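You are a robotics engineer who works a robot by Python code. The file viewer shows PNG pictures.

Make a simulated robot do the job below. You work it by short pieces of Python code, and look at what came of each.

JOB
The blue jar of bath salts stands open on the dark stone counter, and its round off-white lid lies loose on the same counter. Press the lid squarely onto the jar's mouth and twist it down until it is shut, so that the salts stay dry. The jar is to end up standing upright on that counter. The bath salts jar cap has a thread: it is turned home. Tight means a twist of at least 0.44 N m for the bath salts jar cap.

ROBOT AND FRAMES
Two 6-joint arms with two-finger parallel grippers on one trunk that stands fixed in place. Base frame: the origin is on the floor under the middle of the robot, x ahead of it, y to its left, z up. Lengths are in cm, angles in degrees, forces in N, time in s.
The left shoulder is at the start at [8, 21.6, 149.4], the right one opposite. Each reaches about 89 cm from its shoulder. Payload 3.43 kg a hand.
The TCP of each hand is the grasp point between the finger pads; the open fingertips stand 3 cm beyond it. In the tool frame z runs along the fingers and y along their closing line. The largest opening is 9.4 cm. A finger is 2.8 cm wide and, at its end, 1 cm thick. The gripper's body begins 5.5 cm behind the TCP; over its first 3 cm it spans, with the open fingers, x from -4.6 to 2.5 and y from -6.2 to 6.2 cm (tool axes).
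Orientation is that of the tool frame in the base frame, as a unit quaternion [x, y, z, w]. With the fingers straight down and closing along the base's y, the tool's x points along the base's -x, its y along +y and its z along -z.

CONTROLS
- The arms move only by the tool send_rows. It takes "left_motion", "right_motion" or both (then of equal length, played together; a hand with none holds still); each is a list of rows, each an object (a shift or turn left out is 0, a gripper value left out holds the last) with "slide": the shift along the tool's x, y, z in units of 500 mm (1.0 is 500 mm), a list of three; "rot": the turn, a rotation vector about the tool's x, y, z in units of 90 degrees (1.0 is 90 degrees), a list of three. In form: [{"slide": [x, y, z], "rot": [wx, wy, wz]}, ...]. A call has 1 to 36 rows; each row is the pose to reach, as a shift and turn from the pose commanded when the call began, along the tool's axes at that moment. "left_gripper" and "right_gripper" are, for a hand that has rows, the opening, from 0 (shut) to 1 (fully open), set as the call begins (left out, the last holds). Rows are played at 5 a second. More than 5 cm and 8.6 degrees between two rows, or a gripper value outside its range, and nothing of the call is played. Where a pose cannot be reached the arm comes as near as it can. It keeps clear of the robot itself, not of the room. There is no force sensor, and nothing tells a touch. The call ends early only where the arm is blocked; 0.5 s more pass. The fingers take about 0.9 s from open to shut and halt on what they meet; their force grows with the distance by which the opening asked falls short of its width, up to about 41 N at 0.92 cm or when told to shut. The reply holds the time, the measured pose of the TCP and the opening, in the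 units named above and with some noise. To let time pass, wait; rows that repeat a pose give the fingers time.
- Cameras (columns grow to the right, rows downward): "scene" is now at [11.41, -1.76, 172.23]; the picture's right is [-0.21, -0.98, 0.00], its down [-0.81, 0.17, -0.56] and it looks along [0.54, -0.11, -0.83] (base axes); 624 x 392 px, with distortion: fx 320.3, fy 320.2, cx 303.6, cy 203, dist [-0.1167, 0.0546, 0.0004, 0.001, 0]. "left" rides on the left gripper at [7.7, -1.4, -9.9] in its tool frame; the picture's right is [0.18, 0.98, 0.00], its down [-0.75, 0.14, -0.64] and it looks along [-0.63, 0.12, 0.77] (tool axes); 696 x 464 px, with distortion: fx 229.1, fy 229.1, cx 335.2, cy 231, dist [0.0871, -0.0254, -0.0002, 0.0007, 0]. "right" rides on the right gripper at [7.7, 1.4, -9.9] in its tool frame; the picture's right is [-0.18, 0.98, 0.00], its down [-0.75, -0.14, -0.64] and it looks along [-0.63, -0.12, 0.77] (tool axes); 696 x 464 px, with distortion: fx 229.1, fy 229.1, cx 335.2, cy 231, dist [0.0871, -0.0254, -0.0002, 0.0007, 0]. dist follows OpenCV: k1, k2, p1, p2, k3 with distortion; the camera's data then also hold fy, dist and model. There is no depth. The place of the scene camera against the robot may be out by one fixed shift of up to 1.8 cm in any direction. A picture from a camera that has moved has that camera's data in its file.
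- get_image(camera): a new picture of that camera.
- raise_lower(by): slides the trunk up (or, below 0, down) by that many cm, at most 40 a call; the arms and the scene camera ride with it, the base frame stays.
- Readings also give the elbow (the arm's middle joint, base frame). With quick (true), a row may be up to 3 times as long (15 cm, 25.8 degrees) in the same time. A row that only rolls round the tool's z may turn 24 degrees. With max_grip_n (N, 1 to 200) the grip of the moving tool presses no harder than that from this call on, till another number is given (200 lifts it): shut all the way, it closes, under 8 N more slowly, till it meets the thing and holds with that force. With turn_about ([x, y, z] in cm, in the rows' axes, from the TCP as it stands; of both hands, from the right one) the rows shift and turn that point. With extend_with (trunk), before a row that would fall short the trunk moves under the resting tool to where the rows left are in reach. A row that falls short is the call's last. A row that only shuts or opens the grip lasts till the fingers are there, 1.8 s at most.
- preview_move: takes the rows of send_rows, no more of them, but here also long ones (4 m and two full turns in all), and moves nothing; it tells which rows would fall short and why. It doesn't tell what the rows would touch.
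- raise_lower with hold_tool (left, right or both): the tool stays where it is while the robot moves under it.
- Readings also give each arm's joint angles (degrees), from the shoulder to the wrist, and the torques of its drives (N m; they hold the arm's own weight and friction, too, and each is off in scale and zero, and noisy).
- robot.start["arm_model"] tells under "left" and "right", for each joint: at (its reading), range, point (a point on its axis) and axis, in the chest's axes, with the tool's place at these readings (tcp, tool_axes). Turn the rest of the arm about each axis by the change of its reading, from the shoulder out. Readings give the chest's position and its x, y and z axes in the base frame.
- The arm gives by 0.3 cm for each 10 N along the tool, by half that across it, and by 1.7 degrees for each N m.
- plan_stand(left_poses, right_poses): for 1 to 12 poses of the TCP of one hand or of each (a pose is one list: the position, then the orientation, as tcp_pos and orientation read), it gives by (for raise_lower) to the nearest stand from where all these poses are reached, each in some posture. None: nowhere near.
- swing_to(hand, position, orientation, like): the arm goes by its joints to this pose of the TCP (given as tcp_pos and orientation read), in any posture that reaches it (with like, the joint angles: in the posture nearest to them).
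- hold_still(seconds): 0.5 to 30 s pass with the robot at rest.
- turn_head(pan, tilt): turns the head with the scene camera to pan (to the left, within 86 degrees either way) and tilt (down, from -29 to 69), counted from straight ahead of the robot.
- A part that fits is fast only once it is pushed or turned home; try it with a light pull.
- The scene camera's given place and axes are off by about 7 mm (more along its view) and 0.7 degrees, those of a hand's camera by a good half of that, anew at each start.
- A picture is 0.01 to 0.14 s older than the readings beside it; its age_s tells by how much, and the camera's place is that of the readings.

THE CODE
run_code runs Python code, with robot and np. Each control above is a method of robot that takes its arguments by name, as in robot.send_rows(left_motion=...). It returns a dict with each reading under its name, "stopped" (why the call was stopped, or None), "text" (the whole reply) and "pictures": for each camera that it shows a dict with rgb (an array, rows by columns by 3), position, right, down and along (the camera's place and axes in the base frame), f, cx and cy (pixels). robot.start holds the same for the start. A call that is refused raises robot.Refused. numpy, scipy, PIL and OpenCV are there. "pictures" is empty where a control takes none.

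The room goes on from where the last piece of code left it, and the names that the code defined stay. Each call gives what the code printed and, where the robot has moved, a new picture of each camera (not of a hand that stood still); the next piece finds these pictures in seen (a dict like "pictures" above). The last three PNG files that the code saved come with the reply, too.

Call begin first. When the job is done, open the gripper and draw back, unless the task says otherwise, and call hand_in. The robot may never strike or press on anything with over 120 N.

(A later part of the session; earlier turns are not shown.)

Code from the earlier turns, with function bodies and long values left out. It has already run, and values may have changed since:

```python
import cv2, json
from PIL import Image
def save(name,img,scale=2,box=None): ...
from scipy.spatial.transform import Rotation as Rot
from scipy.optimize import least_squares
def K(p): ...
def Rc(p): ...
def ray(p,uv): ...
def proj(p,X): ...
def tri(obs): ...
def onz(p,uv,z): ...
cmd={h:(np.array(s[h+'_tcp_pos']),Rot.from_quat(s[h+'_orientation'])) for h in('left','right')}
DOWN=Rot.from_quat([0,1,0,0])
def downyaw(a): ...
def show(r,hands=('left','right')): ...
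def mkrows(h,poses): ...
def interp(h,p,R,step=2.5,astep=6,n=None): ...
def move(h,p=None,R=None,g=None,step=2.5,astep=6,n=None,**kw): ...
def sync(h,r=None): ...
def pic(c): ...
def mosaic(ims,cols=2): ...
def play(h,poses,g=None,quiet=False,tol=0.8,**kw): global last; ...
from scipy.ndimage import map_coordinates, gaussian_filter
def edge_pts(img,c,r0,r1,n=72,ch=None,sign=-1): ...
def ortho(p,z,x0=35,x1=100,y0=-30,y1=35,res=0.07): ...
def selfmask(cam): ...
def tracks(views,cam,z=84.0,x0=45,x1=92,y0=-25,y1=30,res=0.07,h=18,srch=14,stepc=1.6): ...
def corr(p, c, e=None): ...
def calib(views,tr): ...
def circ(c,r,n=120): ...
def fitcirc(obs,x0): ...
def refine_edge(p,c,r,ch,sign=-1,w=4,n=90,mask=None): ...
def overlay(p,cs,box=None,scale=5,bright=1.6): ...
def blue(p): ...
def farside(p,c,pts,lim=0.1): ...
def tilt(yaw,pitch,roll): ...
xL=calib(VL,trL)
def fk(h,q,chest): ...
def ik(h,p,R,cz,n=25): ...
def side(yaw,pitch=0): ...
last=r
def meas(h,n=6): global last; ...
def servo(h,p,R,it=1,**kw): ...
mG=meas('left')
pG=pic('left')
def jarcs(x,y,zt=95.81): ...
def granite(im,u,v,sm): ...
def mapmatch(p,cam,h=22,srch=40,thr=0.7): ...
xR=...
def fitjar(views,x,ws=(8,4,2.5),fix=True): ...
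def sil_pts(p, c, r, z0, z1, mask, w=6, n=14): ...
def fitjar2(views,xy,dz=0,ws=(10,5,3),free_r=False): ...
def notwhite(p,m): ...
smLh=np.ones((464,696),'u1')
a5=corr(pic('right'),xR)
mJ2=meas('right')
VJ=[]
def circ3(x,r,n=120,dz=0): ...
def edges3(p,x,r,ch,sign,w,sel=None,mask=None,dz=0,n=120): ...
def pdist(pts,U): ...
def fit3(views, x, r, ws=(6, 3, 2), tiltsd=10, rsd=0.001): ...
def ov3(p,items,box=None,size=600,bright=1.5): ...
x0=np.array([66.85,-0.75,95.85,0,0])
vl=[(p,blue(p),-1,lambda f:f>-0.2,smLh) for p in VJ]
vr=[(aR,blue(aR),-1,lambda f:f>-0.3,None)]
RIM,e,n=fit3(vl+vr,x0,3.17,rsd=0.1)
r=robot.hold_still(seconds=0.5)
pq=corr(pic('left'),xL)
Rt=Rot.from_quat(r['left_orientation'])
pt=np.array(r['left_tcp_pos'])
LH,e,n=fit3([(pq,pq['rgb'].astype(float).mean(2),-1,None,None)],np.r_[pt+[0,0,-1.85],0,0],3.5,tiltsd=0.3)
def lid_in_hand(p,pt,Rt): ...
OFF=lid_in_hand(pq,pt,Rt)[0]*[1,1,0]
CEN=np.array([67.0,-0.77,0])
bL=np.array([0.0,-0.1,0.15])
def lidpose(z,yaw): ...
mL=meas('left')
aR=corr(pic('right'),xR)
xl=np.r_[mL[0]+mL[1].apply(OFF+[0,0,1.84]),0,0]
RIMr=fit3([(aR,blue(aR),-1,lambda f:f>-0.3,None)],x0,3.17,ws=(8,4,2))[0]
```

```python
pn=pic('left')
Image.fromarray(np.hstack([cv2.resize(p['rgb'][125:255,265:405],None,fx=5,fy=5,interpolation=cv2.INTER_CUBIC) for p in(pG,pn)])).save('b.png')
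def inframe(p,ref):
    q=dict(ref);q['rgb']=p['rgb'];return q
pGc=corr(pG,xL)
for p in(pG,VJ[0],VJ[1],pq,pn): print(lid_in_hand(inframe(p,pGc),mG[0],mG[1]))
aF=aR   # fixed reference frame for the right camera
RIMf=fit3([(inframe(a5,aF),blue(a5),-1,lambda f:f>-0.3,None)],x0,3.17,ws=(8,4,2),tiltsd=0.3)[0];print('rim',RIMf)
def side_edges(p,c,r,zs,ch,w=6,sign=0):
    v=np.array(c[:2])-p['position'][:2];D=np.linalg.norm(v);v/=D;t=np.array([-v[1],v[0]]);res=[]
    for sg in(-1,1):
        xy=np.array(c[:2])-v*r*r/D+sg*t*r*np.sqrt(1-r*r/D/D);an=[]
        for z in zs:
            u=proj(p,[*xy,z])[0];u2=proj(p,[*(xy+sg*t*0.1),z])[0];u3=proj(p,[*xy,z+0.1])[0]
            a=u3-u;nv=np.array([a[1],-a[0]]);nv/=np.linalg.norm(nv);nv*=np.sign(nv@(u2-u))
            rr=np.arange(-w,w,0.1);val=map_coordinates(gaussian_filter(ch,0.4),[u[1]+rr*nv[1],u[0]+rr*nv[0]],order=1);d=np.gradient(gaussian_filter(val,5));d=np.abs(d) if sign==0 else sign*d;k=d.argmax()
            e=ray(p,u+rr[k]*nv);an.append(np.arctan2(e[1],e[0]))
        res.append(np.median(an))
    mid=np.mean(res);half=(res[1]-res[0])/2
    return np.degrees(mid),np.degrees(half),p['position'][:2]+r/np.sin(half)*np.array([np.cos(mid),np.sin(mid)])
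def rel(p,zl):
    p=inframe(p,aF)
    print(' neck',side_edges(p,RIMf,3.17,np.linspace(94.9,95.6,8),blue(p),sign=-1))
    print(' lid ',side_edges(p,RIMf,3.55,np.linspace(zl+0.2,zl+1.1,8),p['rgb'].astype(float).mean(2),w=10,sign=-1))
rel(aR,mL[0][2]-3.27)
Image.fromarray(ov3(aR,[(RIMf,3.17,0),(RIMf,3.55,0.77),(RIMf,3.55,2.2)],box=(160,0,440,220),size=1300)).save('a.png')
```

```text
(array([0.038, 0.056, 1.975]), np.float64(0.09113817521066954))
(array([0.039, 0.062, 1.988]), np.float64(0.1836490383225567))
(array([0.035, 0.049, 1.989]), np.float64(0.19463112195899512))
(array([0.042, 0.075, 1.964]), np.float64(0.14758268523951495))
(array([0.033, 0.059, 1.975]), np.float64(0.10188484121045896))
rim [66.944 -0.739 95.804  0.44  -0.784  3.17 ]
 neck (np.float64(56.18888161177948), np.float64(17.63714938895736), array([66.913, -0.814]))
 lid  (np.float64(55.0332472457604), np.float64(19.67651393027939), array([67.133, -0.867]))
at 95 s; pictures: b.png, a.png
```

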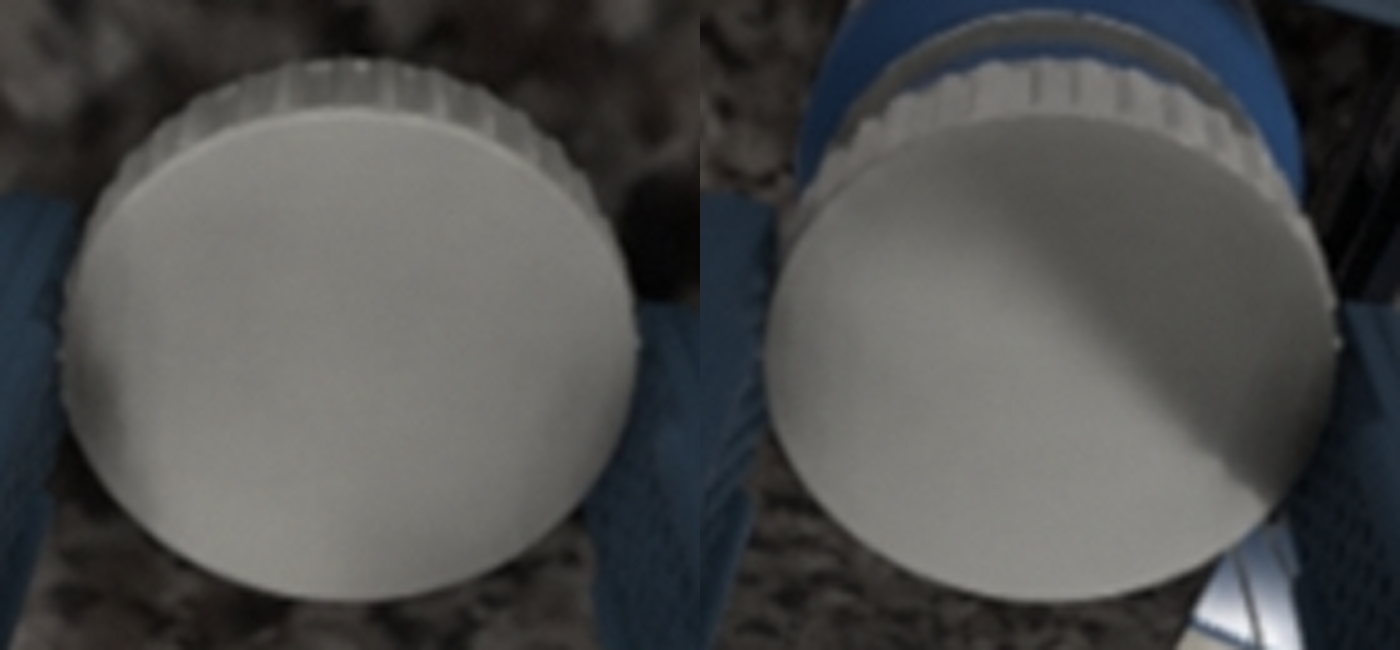

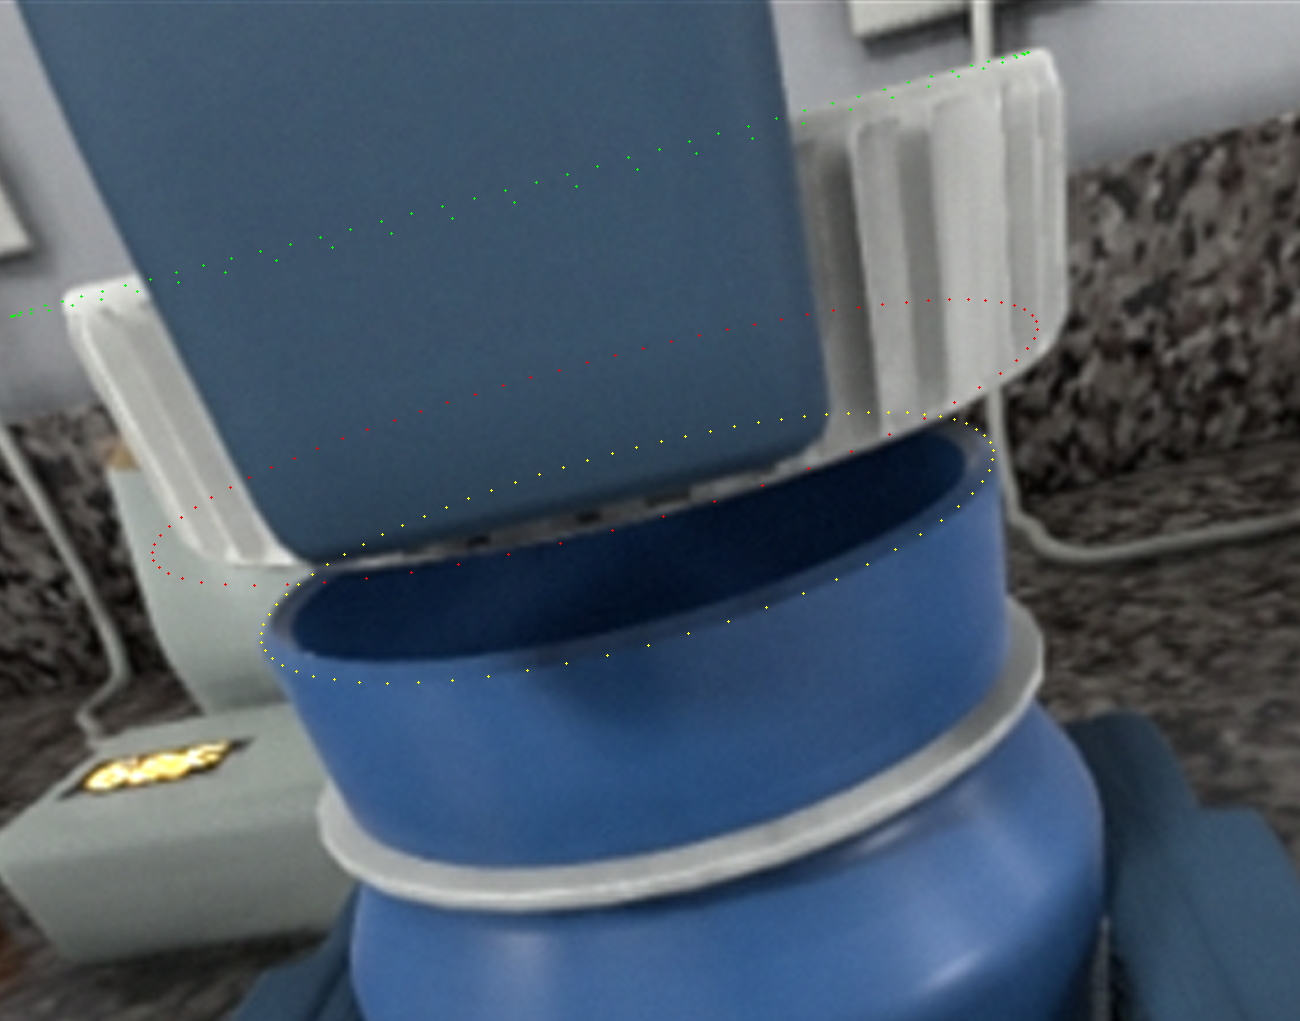

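```python
OFF=np.array([0.06,0.055,0])
move('left',cmd['left'][0]+[-0.14,0.15,-0.45],n=2)
mL=meas('left');print(mL[0],mL[2])
aR=pic('right');rel(aR,mL[0][2]-3.27)
pn=inframe(pic('left'),pGc)
def leftrel(pn,ztcp):
    # in the frame of the grip picture: where is the jar's axis against the lid's
    o=lid_in_hand(pn,mG[0],mG[1])[0];xl=np.r_[mG[0]+mG[1].apply(o),0,0]
    dz=mG[0][2]-ztcp
    xr=np.r_[xl[:2],94.22+dz,0,0];g=pn['rgb'].astype(float);ch=(g[...,2]-g[...,0])/(g.sum(2)+40)
    xb=np.r_[xl[:2],92.5+dz,0,0]
    for w in(4,2):
        u=edges3(pn,xr,3.45,ch,1,w,lambda f:f<-0.6);ub=edges3(pn,xb,3.98,ch,-1,w,lambda f:-0.55<f<-0.2)
        so=least_squares(lambda y:pdist(u,proj(pn,circ3(np.r_[y,xr[2:]],3.45,360))),xr[:2],loss='cauchy',f_scale=0.5);xr[:2]=so.x
        sb=least_squares(lambda y:pdist(ub,proj(pn,circ3(np.r_[y,xb[2:]],3.98,360))),xb[:2],loss='cauchy',f_scale=0.5);xb[:2]=sb.x
    print(' ring-lid (tool x,y)',mG[1].inv().apply(np.r_[xr[:2]-xl[:2],0])[:2],'body-lid',mG[1].inv().apply(np.r_[xb[:2]-xl[:2],0])[:2])
    return ov3(pn,[(xl,3.5,0),(xr,3.45,0),(xb,3.98,0)],size=900)
Image.fromarray(leftrel(pn,mL[0][2])).save('b.png')
zb=mL[0][2]-3.27-RIMf[2]
Image.fromarray(ov3(inframe(aR,aF),[(RIMf,3.17,0),(RIMf,3.55,zb),(RIMf,3.55,zb+1.43)],box=(160,0,440,220),size=1300)).save('a.png')
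```

```text
t 95.4 stopped None
  left [66.91 -0.77 99.47] dp [-0.06 -0.07  0.17] drot [ 0.07 -0.15  0.23] w 6.91 q [-20.8, 54.6, 0.0, 53.4, -0.2, -108.0, 161.1] tq [0.28, 19.83, -0.46, 4.14, 0.04, 0.29, 0.28]
[66.95 -0.73 99.48] [ 0.227 19.167 -0.203  4.093  0.007  0.183  0.293]
 neck (np.float64(56.187463531041274), np.float64(17.627416372503113), array([66.916, -0.809]))
 lid  (np.float64(56.43308779648214), np.float64(19.876358210436806), array([66.864, -0.807]))
 ring-lid (tool x,y) [0.166 0.045] body-lid [0.226 0.111]
at 97 s; pictures: scene, left, b.png, a.png
```

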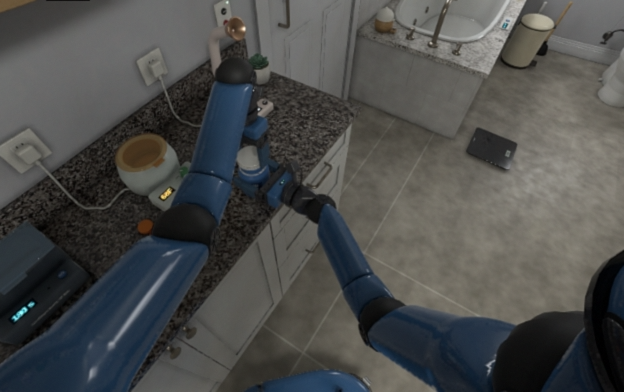

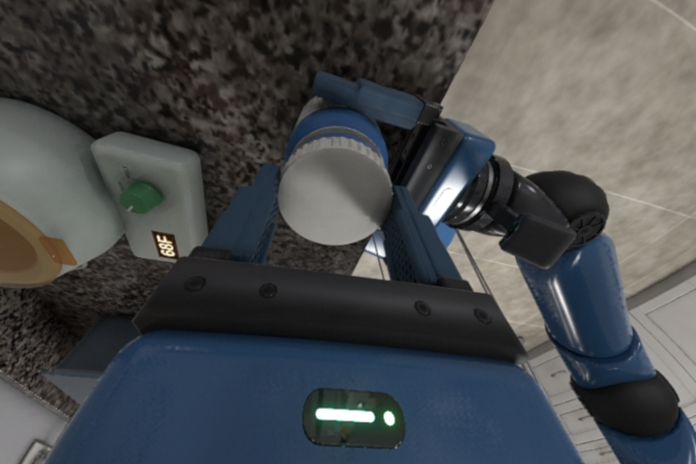

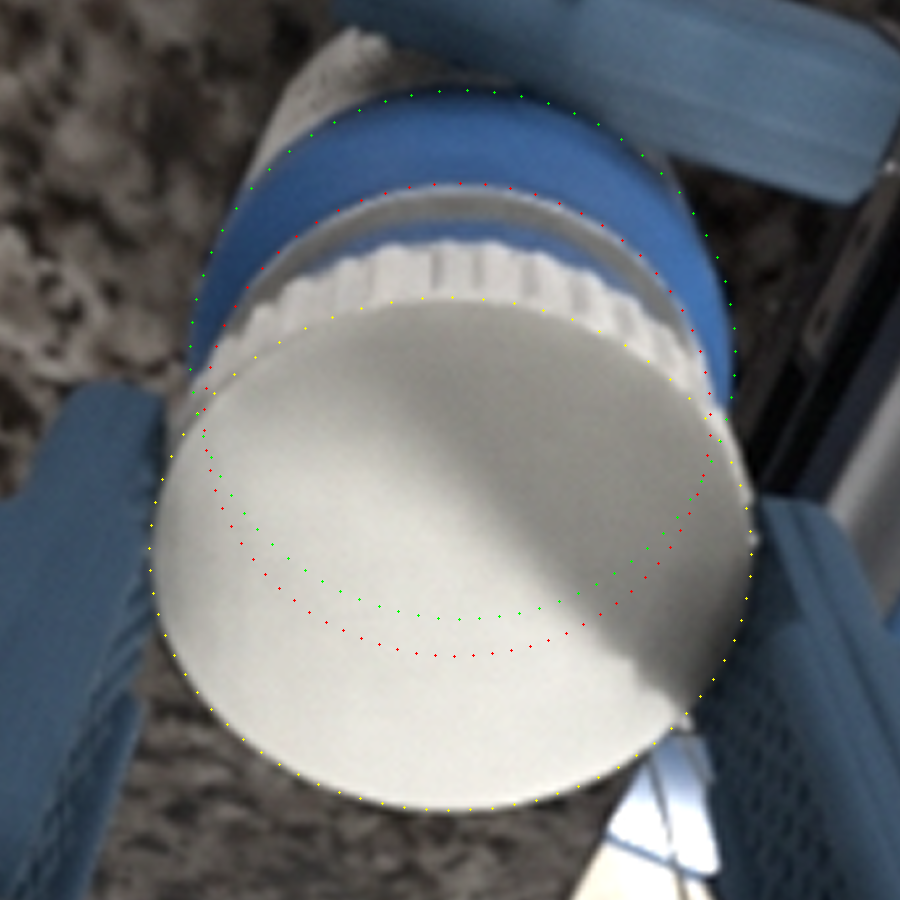

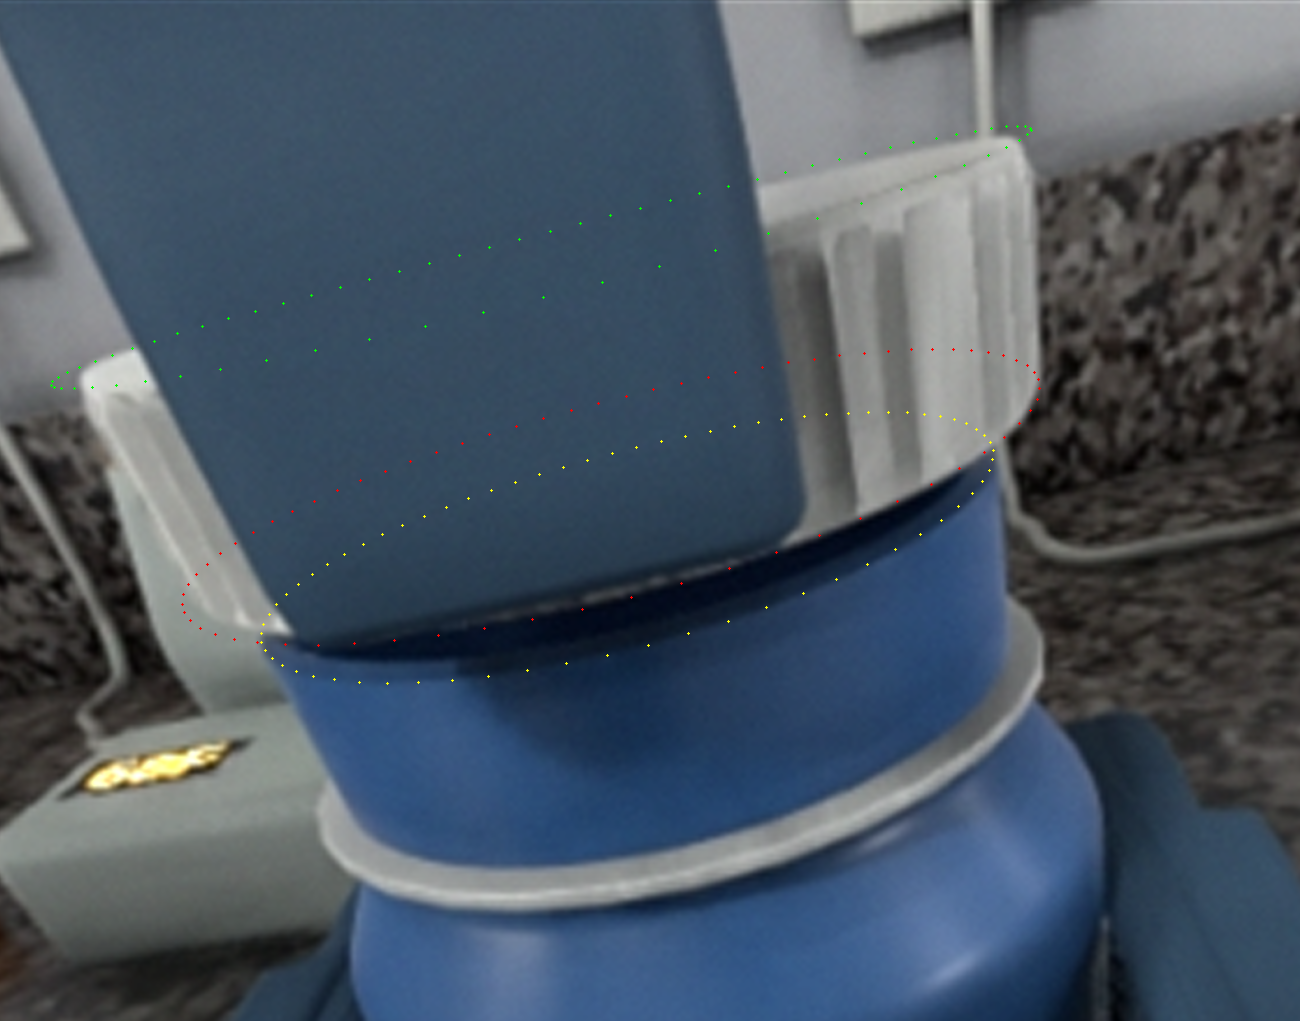

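```python
def st(tag=''):
    r=last
    print(tag,'cmdz %.2f'%cmd['left'][0][2],'L',r['left_tcp_pos'],'tq',r['left_joint torques'],'q7',r['left_joint angles'][6],'w',r['left_gripper_width'],'| R',r['right_tcp_pos'],r['right_joint torques'][1],r['right_joint torques'][4:])
move('left',cmd['left'][0]+[0.03,-0.03,-0.3],n=2,quiet=True);st()
for i in range(7):
    move('left',cmd['left'][0]+[0,0,-0.22],n=2,quiet=True);st()
    if last['left_joint torques'][1]<15.5 or last['left_tcp_pos'][2]-cmd['left'][0][2]>0.42: break
aR=pic('right');zb=last['left_tcp_pos'][2]-3.27-RIMf[2]
Image.fromarray(ov3(inframe(aR,aF),[(RIMf,3.17,0),(RIMf,3.55,zb),(RIMf,3.55,zb+1.43)],box=(160,0,440,220),size=1300)).save('a.png')
```

```text
cmdz 99.00 L [66.97, -0.79, 99.19] tq [0.15, 19.35, -0.56, 3.71, -0.03, 0.29, 0.32] q7 161.0 w 6.91 | R [66.89, -0.87, 90.77] 18.66 [0.21, 0.09, 0.29]
 cmdz 98.78 L [66.94, -0.94, 98.9] tq [-0.11, 19.44, -0.39, 4.22, -0.09, 0.23, 0.3] q7 161.1 w 6.91 | R [66.89, -0.87, 90.77] 18.71 [0.37, 0.09, 0.24]
 cmdz 98.56 L [67.07, -0.86, 98.65] tq [0.15, 19.39, 0.22, 3.91, -0.01, 0.3, 0.29] q7 161.1 w 6.91 | R [66.88, -0.87, 90.77] 18.67 [0.43, 0.12, 0.2]
 cmdz 98.34 L [67.12, -0.76, 98.47] tq [-0.19, 18.64, -0.23, 4.01, 0.03, 0.29, 0.29] q7 161.1 w 6.91 | R [66.89, -0.87, 90.77] 18.46 [0.21, 0.12, 0.27]
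 cmdz 98.12 L [67.06, -0.84, 98.22] tq [0.6, 20.25, -0.29, 4.51, 0.15, 0.58, 0.3] q7 161.1 w 6.91 | R [66.97, -1.02, 90.71] 18.53 [0.4, -0.16, 0.1]
 cmdz 97.90 L [67.01, -0.82, 98.22] tq [-0.35, 18.04, -0.09, 3.22, -0.02, 0.49, 0.22] q7 161.1 w 6.91 | R [66.93, -1.01, 90.72] 17.99 [0.36, -0.15, 0.14]
 cmdz 97.68 L [67.04, -0.89, 98.04] tq [-0.11, 16.73, -0.1, 2.55, -0.06, 0.74, 0.32] q7 161.1 w 6.91 | R [66.96, -0.91, 90.7] 18.48 [0.26, -0.31, 0.25]
 cmdz 97.46 L [67.04, -0.89, 98.04] tq [0.11, 14.23, -0.16, 1.53, -0.06, 1.11, 0.26] q7 161.1 w 6.91 | R [66.96, -0.91, 90.7] 18.72 [0.38, -0.46, 0.17]
at 103 s; pictures: scene, right, left, a.png
```

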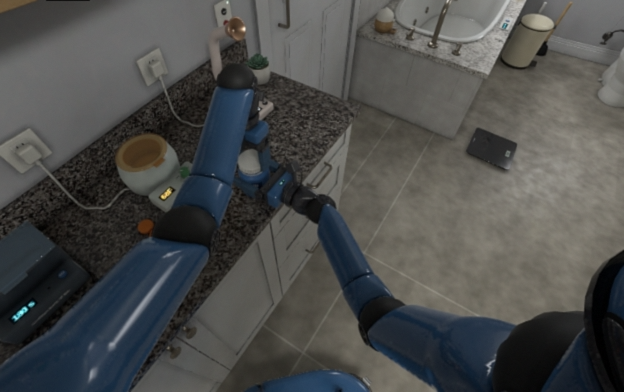

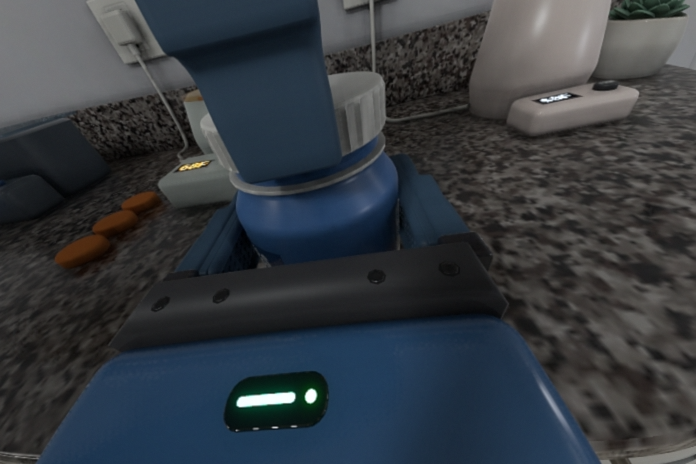

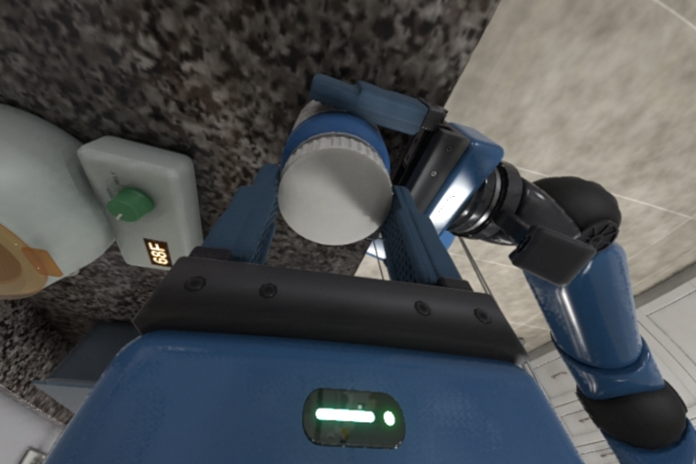

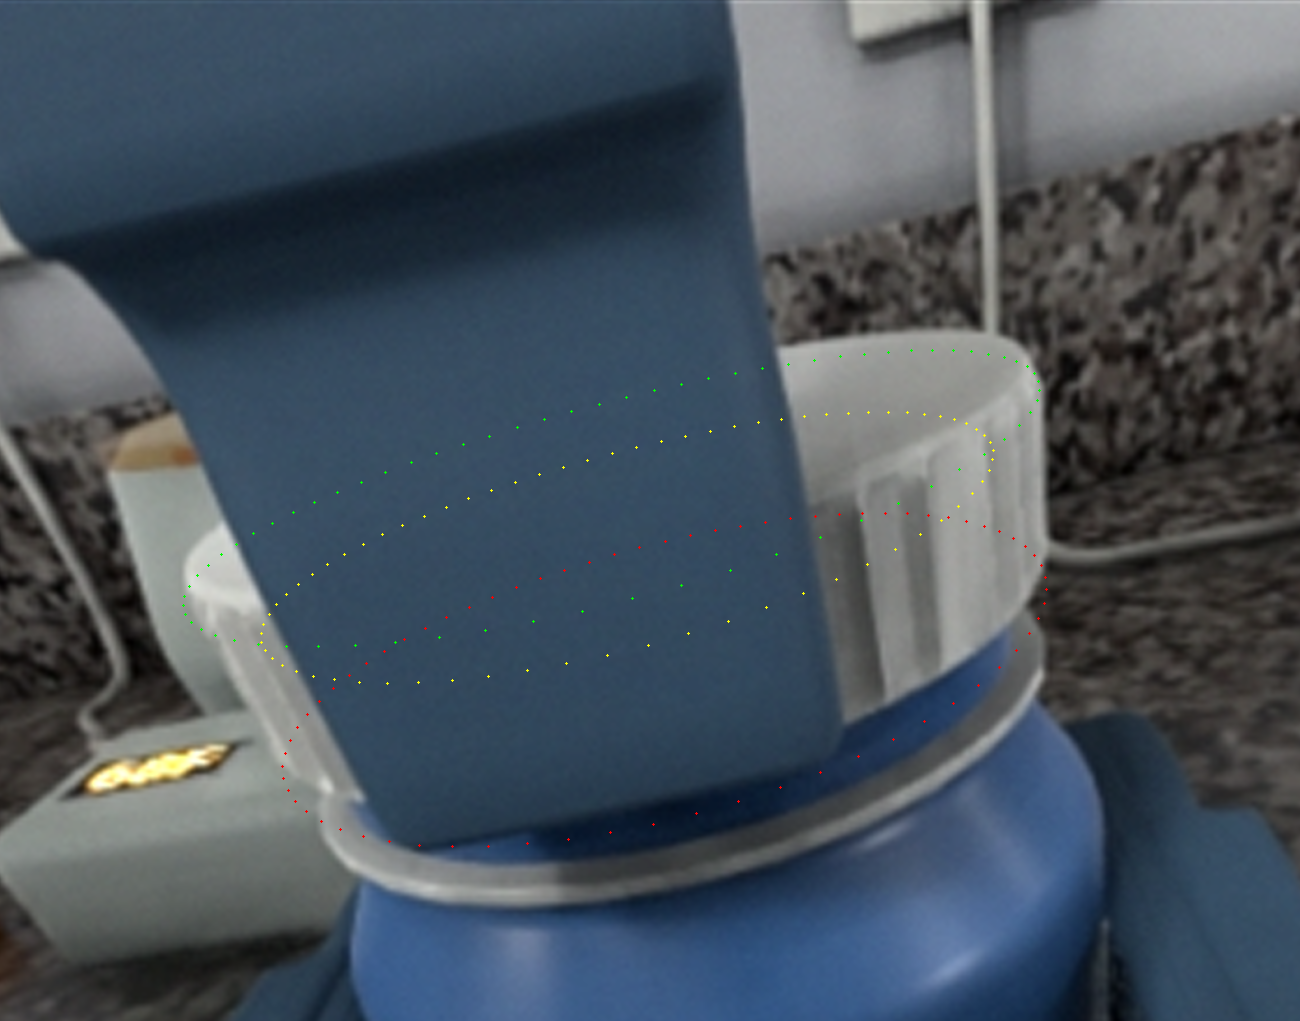

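```python
yaw=140.;C0=cmd['left'][0]+cmd['left'][1].apply(OFF);C0[2]+=0.05
LOG=[]
def yawof(q):
    R=Rot.from_quat(q)*DOWN.inv();return R.as_euler('zyx',degrees=True)[0]
def turn(da,dz=0,n=4,**kw):
    global yaw
    ps=[]
    for t in np.arange(1,n+1)/n:
        R=downyaw(yaw-da*t);ps.append((C0+[0,0,dz*t]-R.apply(OFF),R))
    yaw-=da;C0[2]+=dz
    r=play('left',ps,quiet=True,tol=1.0,**kw)
    lag=(yawof(r['left_orientation'])-yaw+180)%360-180
    LOG.append((yaw,lag,r['left_joint torques'][6]))
    print('yaw %.0f lag %.2f cmdz %.2f'%(yaw,lag,C0[2]),r['left_tcp_pos'],'tq',r['left_joint torques'],'q7',r['left_joint angles'][6],'w',r['left_gripper_width'],'| R',r['right_tcp_pos'],r['right_joint torques'][4:],r['right_gripper_width'])
    return r,lag
PR=[pic('right')]
for i in range(4):
    r,lag=turn(20,-0.012);PR.append(pic('right'))
    if abs(r['left_joint torques'][6]-0.27)>0.45 or lag>1.5: break
def crop(p,box=(180,40,440,270),sc=2.5): return cv2.resize(np.clip(p['rgb'][box[1]:box[3],box[0]:box[2]]*1.4,0,255).astype('u1'),None,fx=sc,fy=sc,interpolation=cv2.INTER_CUBIC)
Image.fromarray(mosaic([crop(p) for p in PR[1:]],2)).save('a.png')
```

```text
yaw 120 lag 0.41 cmdz 97.50 [67.06, -0.87, 98.01] tq [-0.05, 15.55, -0.02, 1.83, 0.15, 0.81, 0.2] q7 141.3 w 6.91 | R [66.95, -0.91, 90.7] [0.4, -0.35, 0.15] 8.13
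yaw 100 lag 0.46 cmdz 97.49 [67.08, -0.87, 97.99] tq [-0.18, 15.1, -0.14, 1.97, 0.05, 0.92, 0.14] q7 121.2 w 6.91 | R [66.95, -0.91, 90.7] [0.46, -0.48, 0.17] 8.13
yaw 80 lag 0.18 cmdz 97.47 [67.12, -0.82, 98.07] tq [-0.42, 15.56, 0.4, 2.45, 0.07, 0.84, 0.17] q7 101.1 w 6.91 | R [66.95, -0.92, 90.7] [0.53, -0.43, 0.1] 8.13
yaw 60 lag 0.26 cmdz 97.46 [67.14, -0.83, 98.05] tq [0.45, 14.87, -0.31, 2.15, 0.21, 0.87, 0.2] q7 81.0 w 6.91 | R [66.95, -0.92, 90.7] [0.32, -0.31, 0.22] 8.13
at 107 s; pictures: scene, right, left, a.png
```

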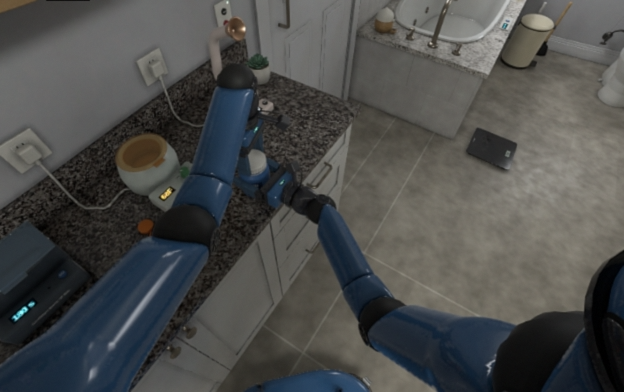

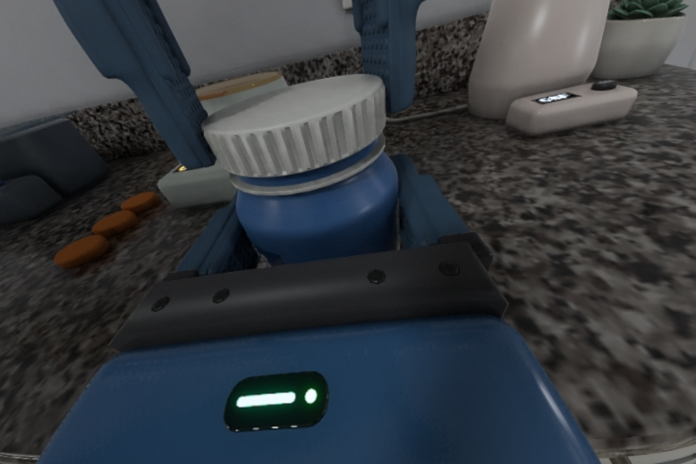

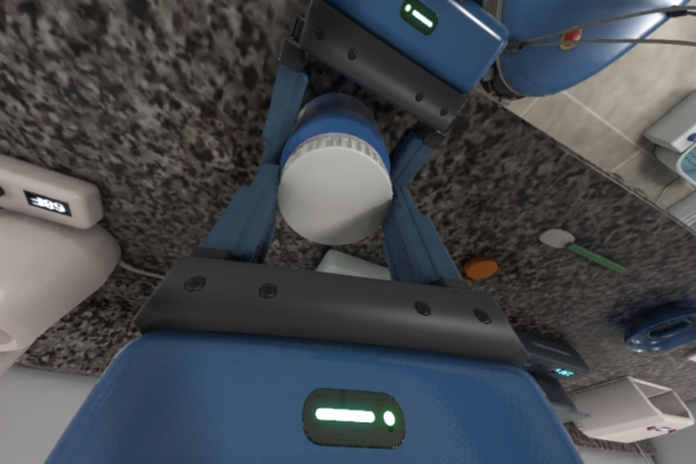

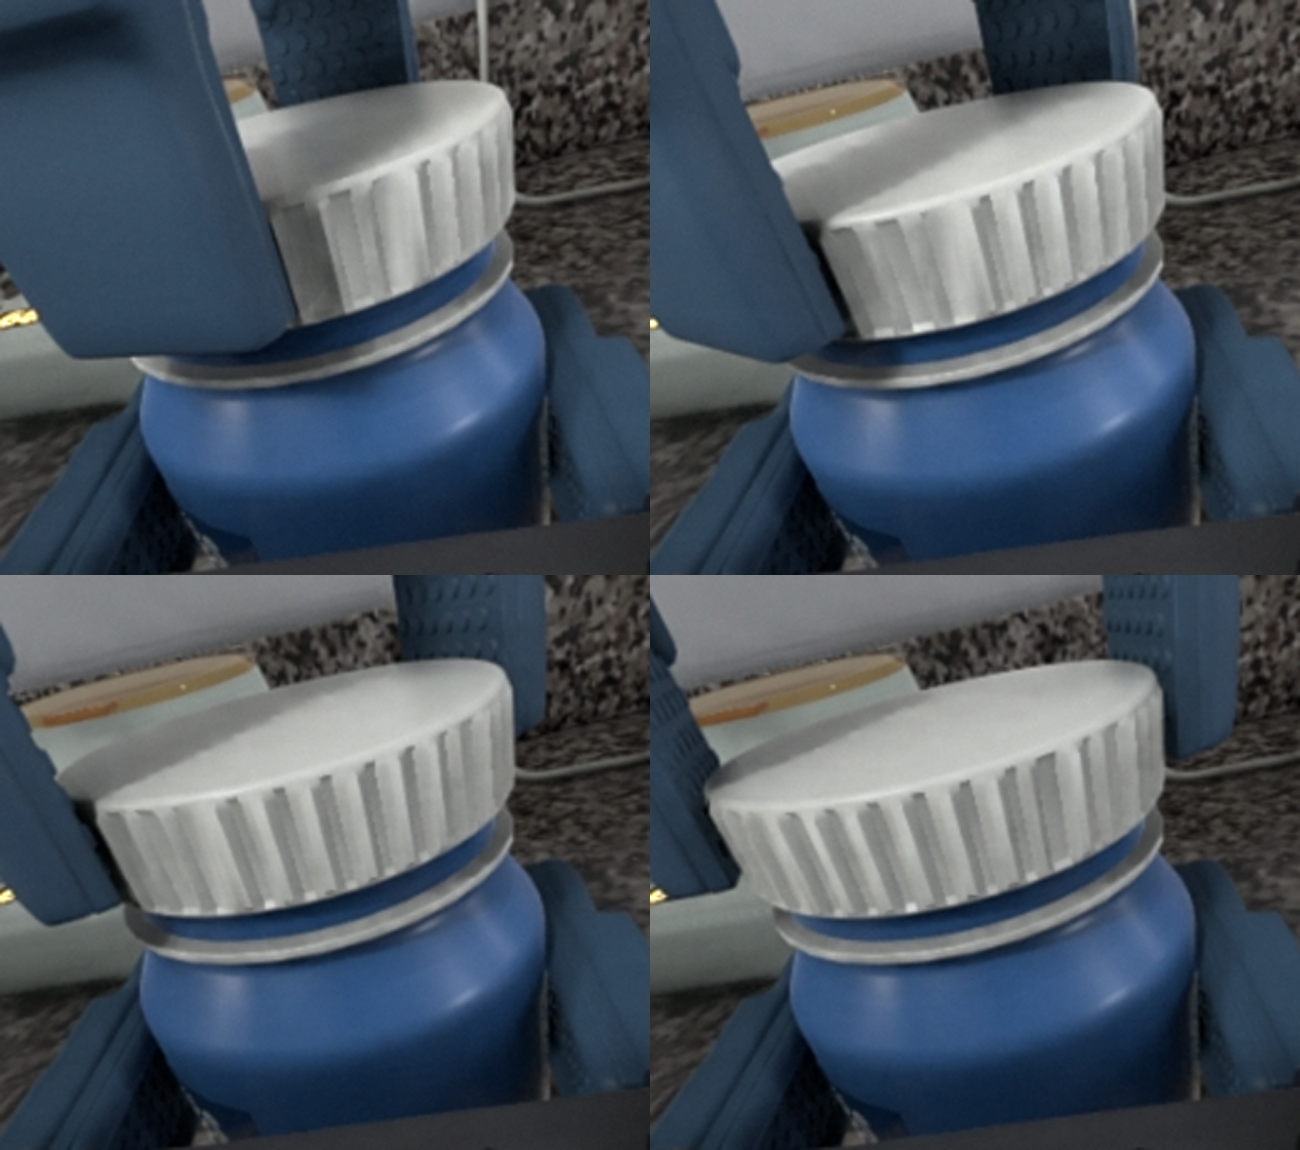

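```python
def lidz(p,z0=94.95):
    p=inframe(p,aF);g=p['rgb'].astype(float);ch=(g[...,2]-g[...,0])/(g.sum(2)+40)
    # lower edge of the lid against the blue neck, on the near side
    v=RIMf[:2]-p['position'][:2];a0=np.arctan2(-v[1],-v[0]);zs=np.arange(94.3,95.4,0.01);out=[]
    for a in a0+np.radians(np.arange(-25,26,2.5)):
        U=proj(p,np.c_[np.full(len(zs),RIMf[0]+3.5*np.cos(a)),np.full(len(zs),RIMf[1]+3.5*np.sin(a)),zs])
        val=map_coordinates(ch,[U[:,1],U[:,0]],order=1);d=-np.gradient(gaussian_filter(val,3));k=d.argmax()
        if val[-1]<0.04: out.append(zs[k])
    return (round(float(np.mean(out)),3),len(out)) if out else None
print([lidz(p) for p in PR])
for i in range(8):
    r,lag=turn(20,-0.012);PR.append(pic('right'));print('    lid bottom',lidz(PR[-1]))
    if abs(r['left_joint torques'][6]-0.27)>0.4 or lag>1.2: break
Image.fromarray(mosaic([crop(p) for p in PR[-6:]],3)).save('a.png')
```

```text
[(94.95, 3), (94.928, 12), (94.9, 21), (94.882, 21), (94.86, 21)]
yaw 40 lag 0.24 cmdz 97.45 [67.15, -0.87, 98.03] tq [-0.96, 15.63, -0.12, 1.89, 0.43, 0.91, 0.16] q7 61.0 w 6.91 | R [66.94, -0.93, 90.7] [0.47, -0.51, 0.11] 8.13
    lid bottom (94.838, 21)
yaw 20 lag 0.51 cmdz 97.44 [67.0, -0.92, 98.06] tq [0.4, 16.16, -0.37, 2.3, 0.19, 0.86, 0.27] q7 41.2 w 6.91 | R [66.94, -0.93, 90.7] [0.47, -0.38, 0.16] 8.13
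    lid bottom (94.818, 21)
yaw 0 lag 0.34 cmdz 97.43 [67.0, -0.97, 98.04] tq [-1.04, 15.25, -0.24, 1.75, 0.41, 0.92, 0.19] q7 21.3 w 6.91 | R [66.94, -0.94, 90.7] [0.34, -0.45, 0.18] 8.13
    lid bottom (94.795, 17)
yaw -20 lag 0.55 cmdz 97.41 [66.98, -0.91, 97.92] tq [-0.15, 15.41, -0.5, 2.45, 0.27, 0.78, 0.22] q7 1.2 w 6.91 | R [66.93, -0.94, 90.7] [0.36, -0.41, 0.23] 8.13
    lid bottom (94.773, 8)
yaw -40 lag 0.27 cmdz 97.40 [66.97, -0.95, 97.9] tq [-0.71, 15.92, -0.22, 1.95, 0.47, 0.91, 0.16] q7 -18.7 w 6.91 | R [66.93, -0.94, 90.7] [0.45, -0.52, 0.16] 8.13
    lid bottom (94.755, 2)
yaw -60 lag 0.51 cmdz 97.39 [66.95, -0.96, 97.88] tq [-0.9, 16.01, 0.36, 2.28, 0.34, 0.98, 0.11] q7 -38.7 w 6.91 | R [66.93, -0.94, 90.7] [0.5, -0.56, 0.15] 8.13
    lid bottom (94.728, 12)
yaw -80 lag 0.39 cmdz 97.38 [66.98, -0.88, 97.96] tq [-0.11, 15.25, -0.52, 1.98, 0.19, 0.33, 0.25] q7 -58.7 w 6.91 | R [66.92, -0.93, 90.7] [0.46, -0.29, 0.25] 8.13
    lid bottom (94.706, 21)
yaw -100 lag 0.34 cmdz 97.37 [66.97, -0.89, 97.94] tq [-0.07, 16.17, -0.48, 2.39, 0.07, 0.76, 0.13] q7 -78.8 w 6.91 | R [66.92, -0.93, 90.7] [0.58, -0.32, 0.14] 8.13
    lid bottom (94.686, 21)
at 116 s; pictures: scene, right, left, a.png
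```

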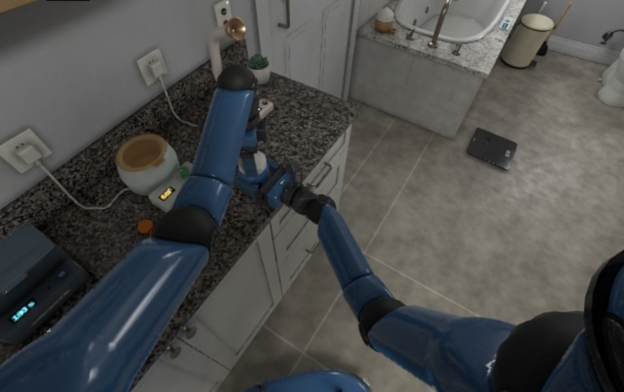

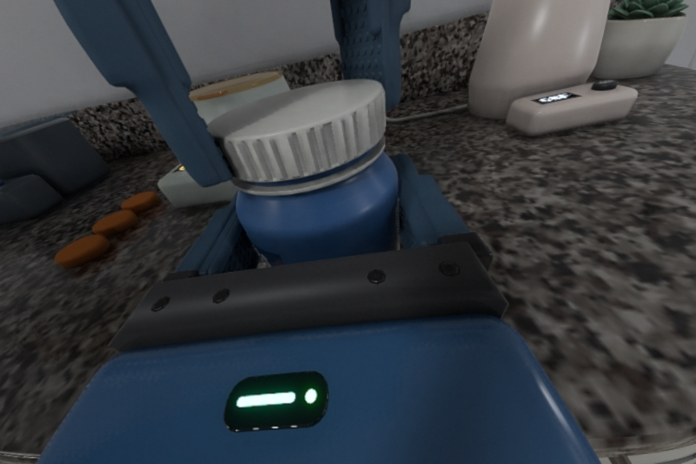

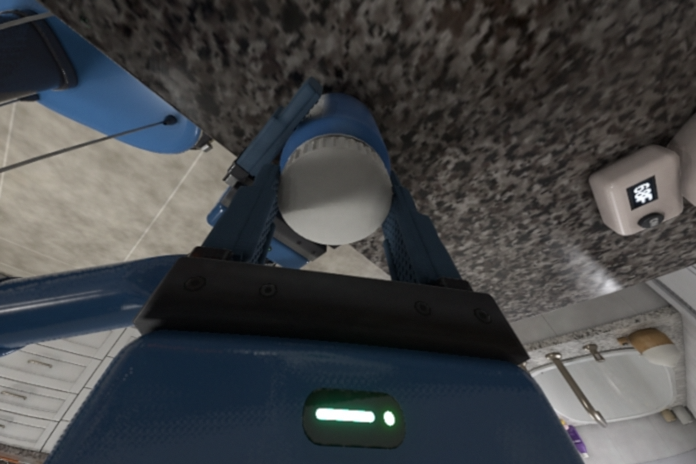

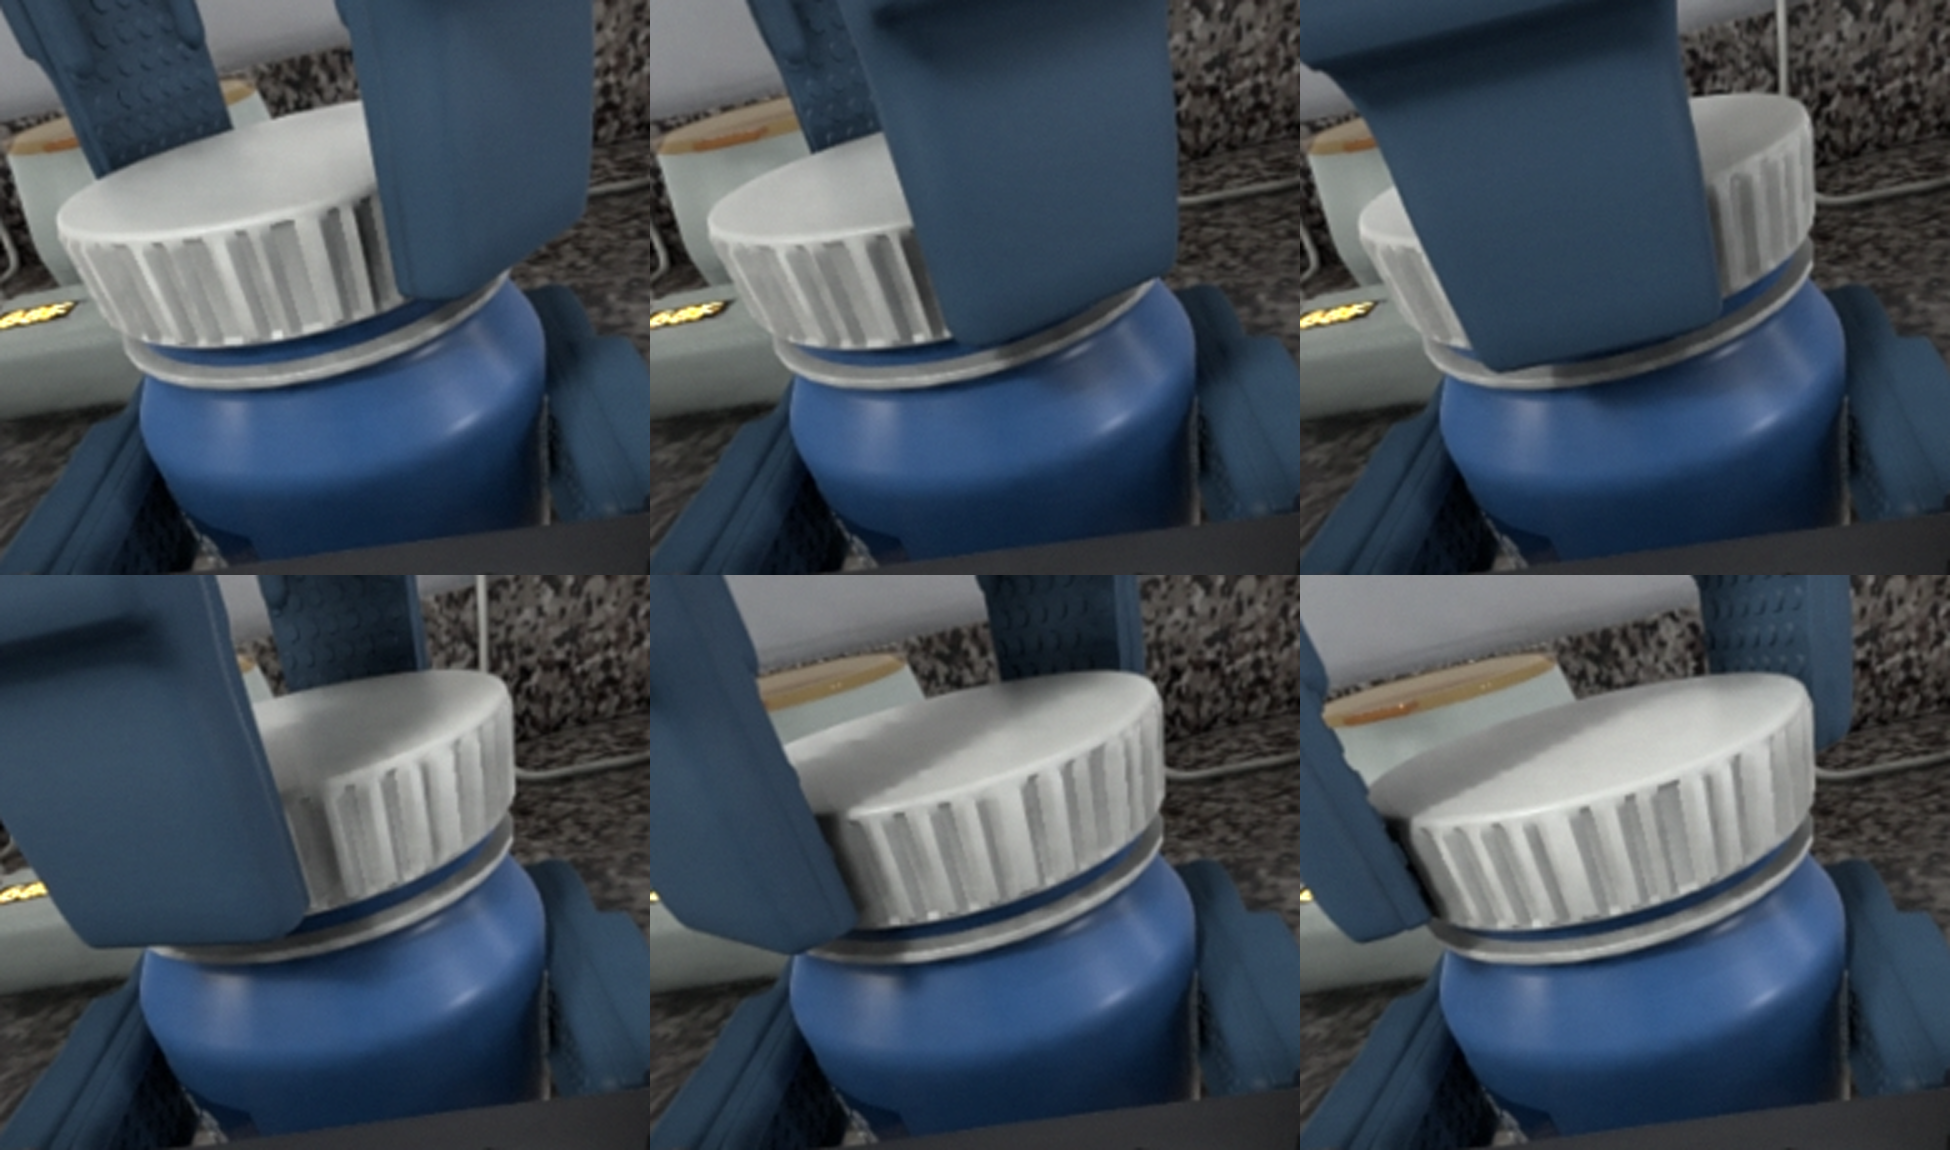

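```python
C0[2]+=0.15
for i in range(21):
    r,lag=turn(4,-0.0044,n=2,max_grip_n=20)
    if i%3==2: print('    lid bottom',lidz(pic('right')))
    if r['left_joint torques'][6]<-0.08 or lag>1.1: break
PR.append(pic('right'));print(lidz(PR[-1]))
Image.fromarray(crop(PR[-1],sc=4)).save('a.png')
```

```text
yaw -104 lag 0.60 cmdz 97.51 [66.98, -0.89, 97.94] tq [0.03, 17.7, -0.36, 3.62, 0.08, 0.63, 0.16] q7 -82.5 w 6.91 | R [66.92, -0.93, 90.7] [0.5, -0.18, 0.19] 8.13
yaw -108 lag 0.75 cmdz 97.51 [66.98, -0.88, 97.93] tq [0.13, 17.64, -0.03, 2.95, 0.06, 0.58, 0.02] q7 -86.4 w 6.91 | R [66.93, -0.93, 90.7] [0.45, -0.18, 0.23] 8.13
yaw -112 lag 0.81 cmdz 97.50 [66.98, -0.87, 97.93] tq [0.07, 18.03, -0.46, 3.67, 0.0, 0.6, -0.11] q7 -90.3 w 6.91 | R [66.93, -0.92, 90.7] [0.49, -0.25, 0.13] 8.13
    lid bottom (94.677, 21)
(94.677, 21)
at 118 s; pictures: scene, right, left, a.png
```

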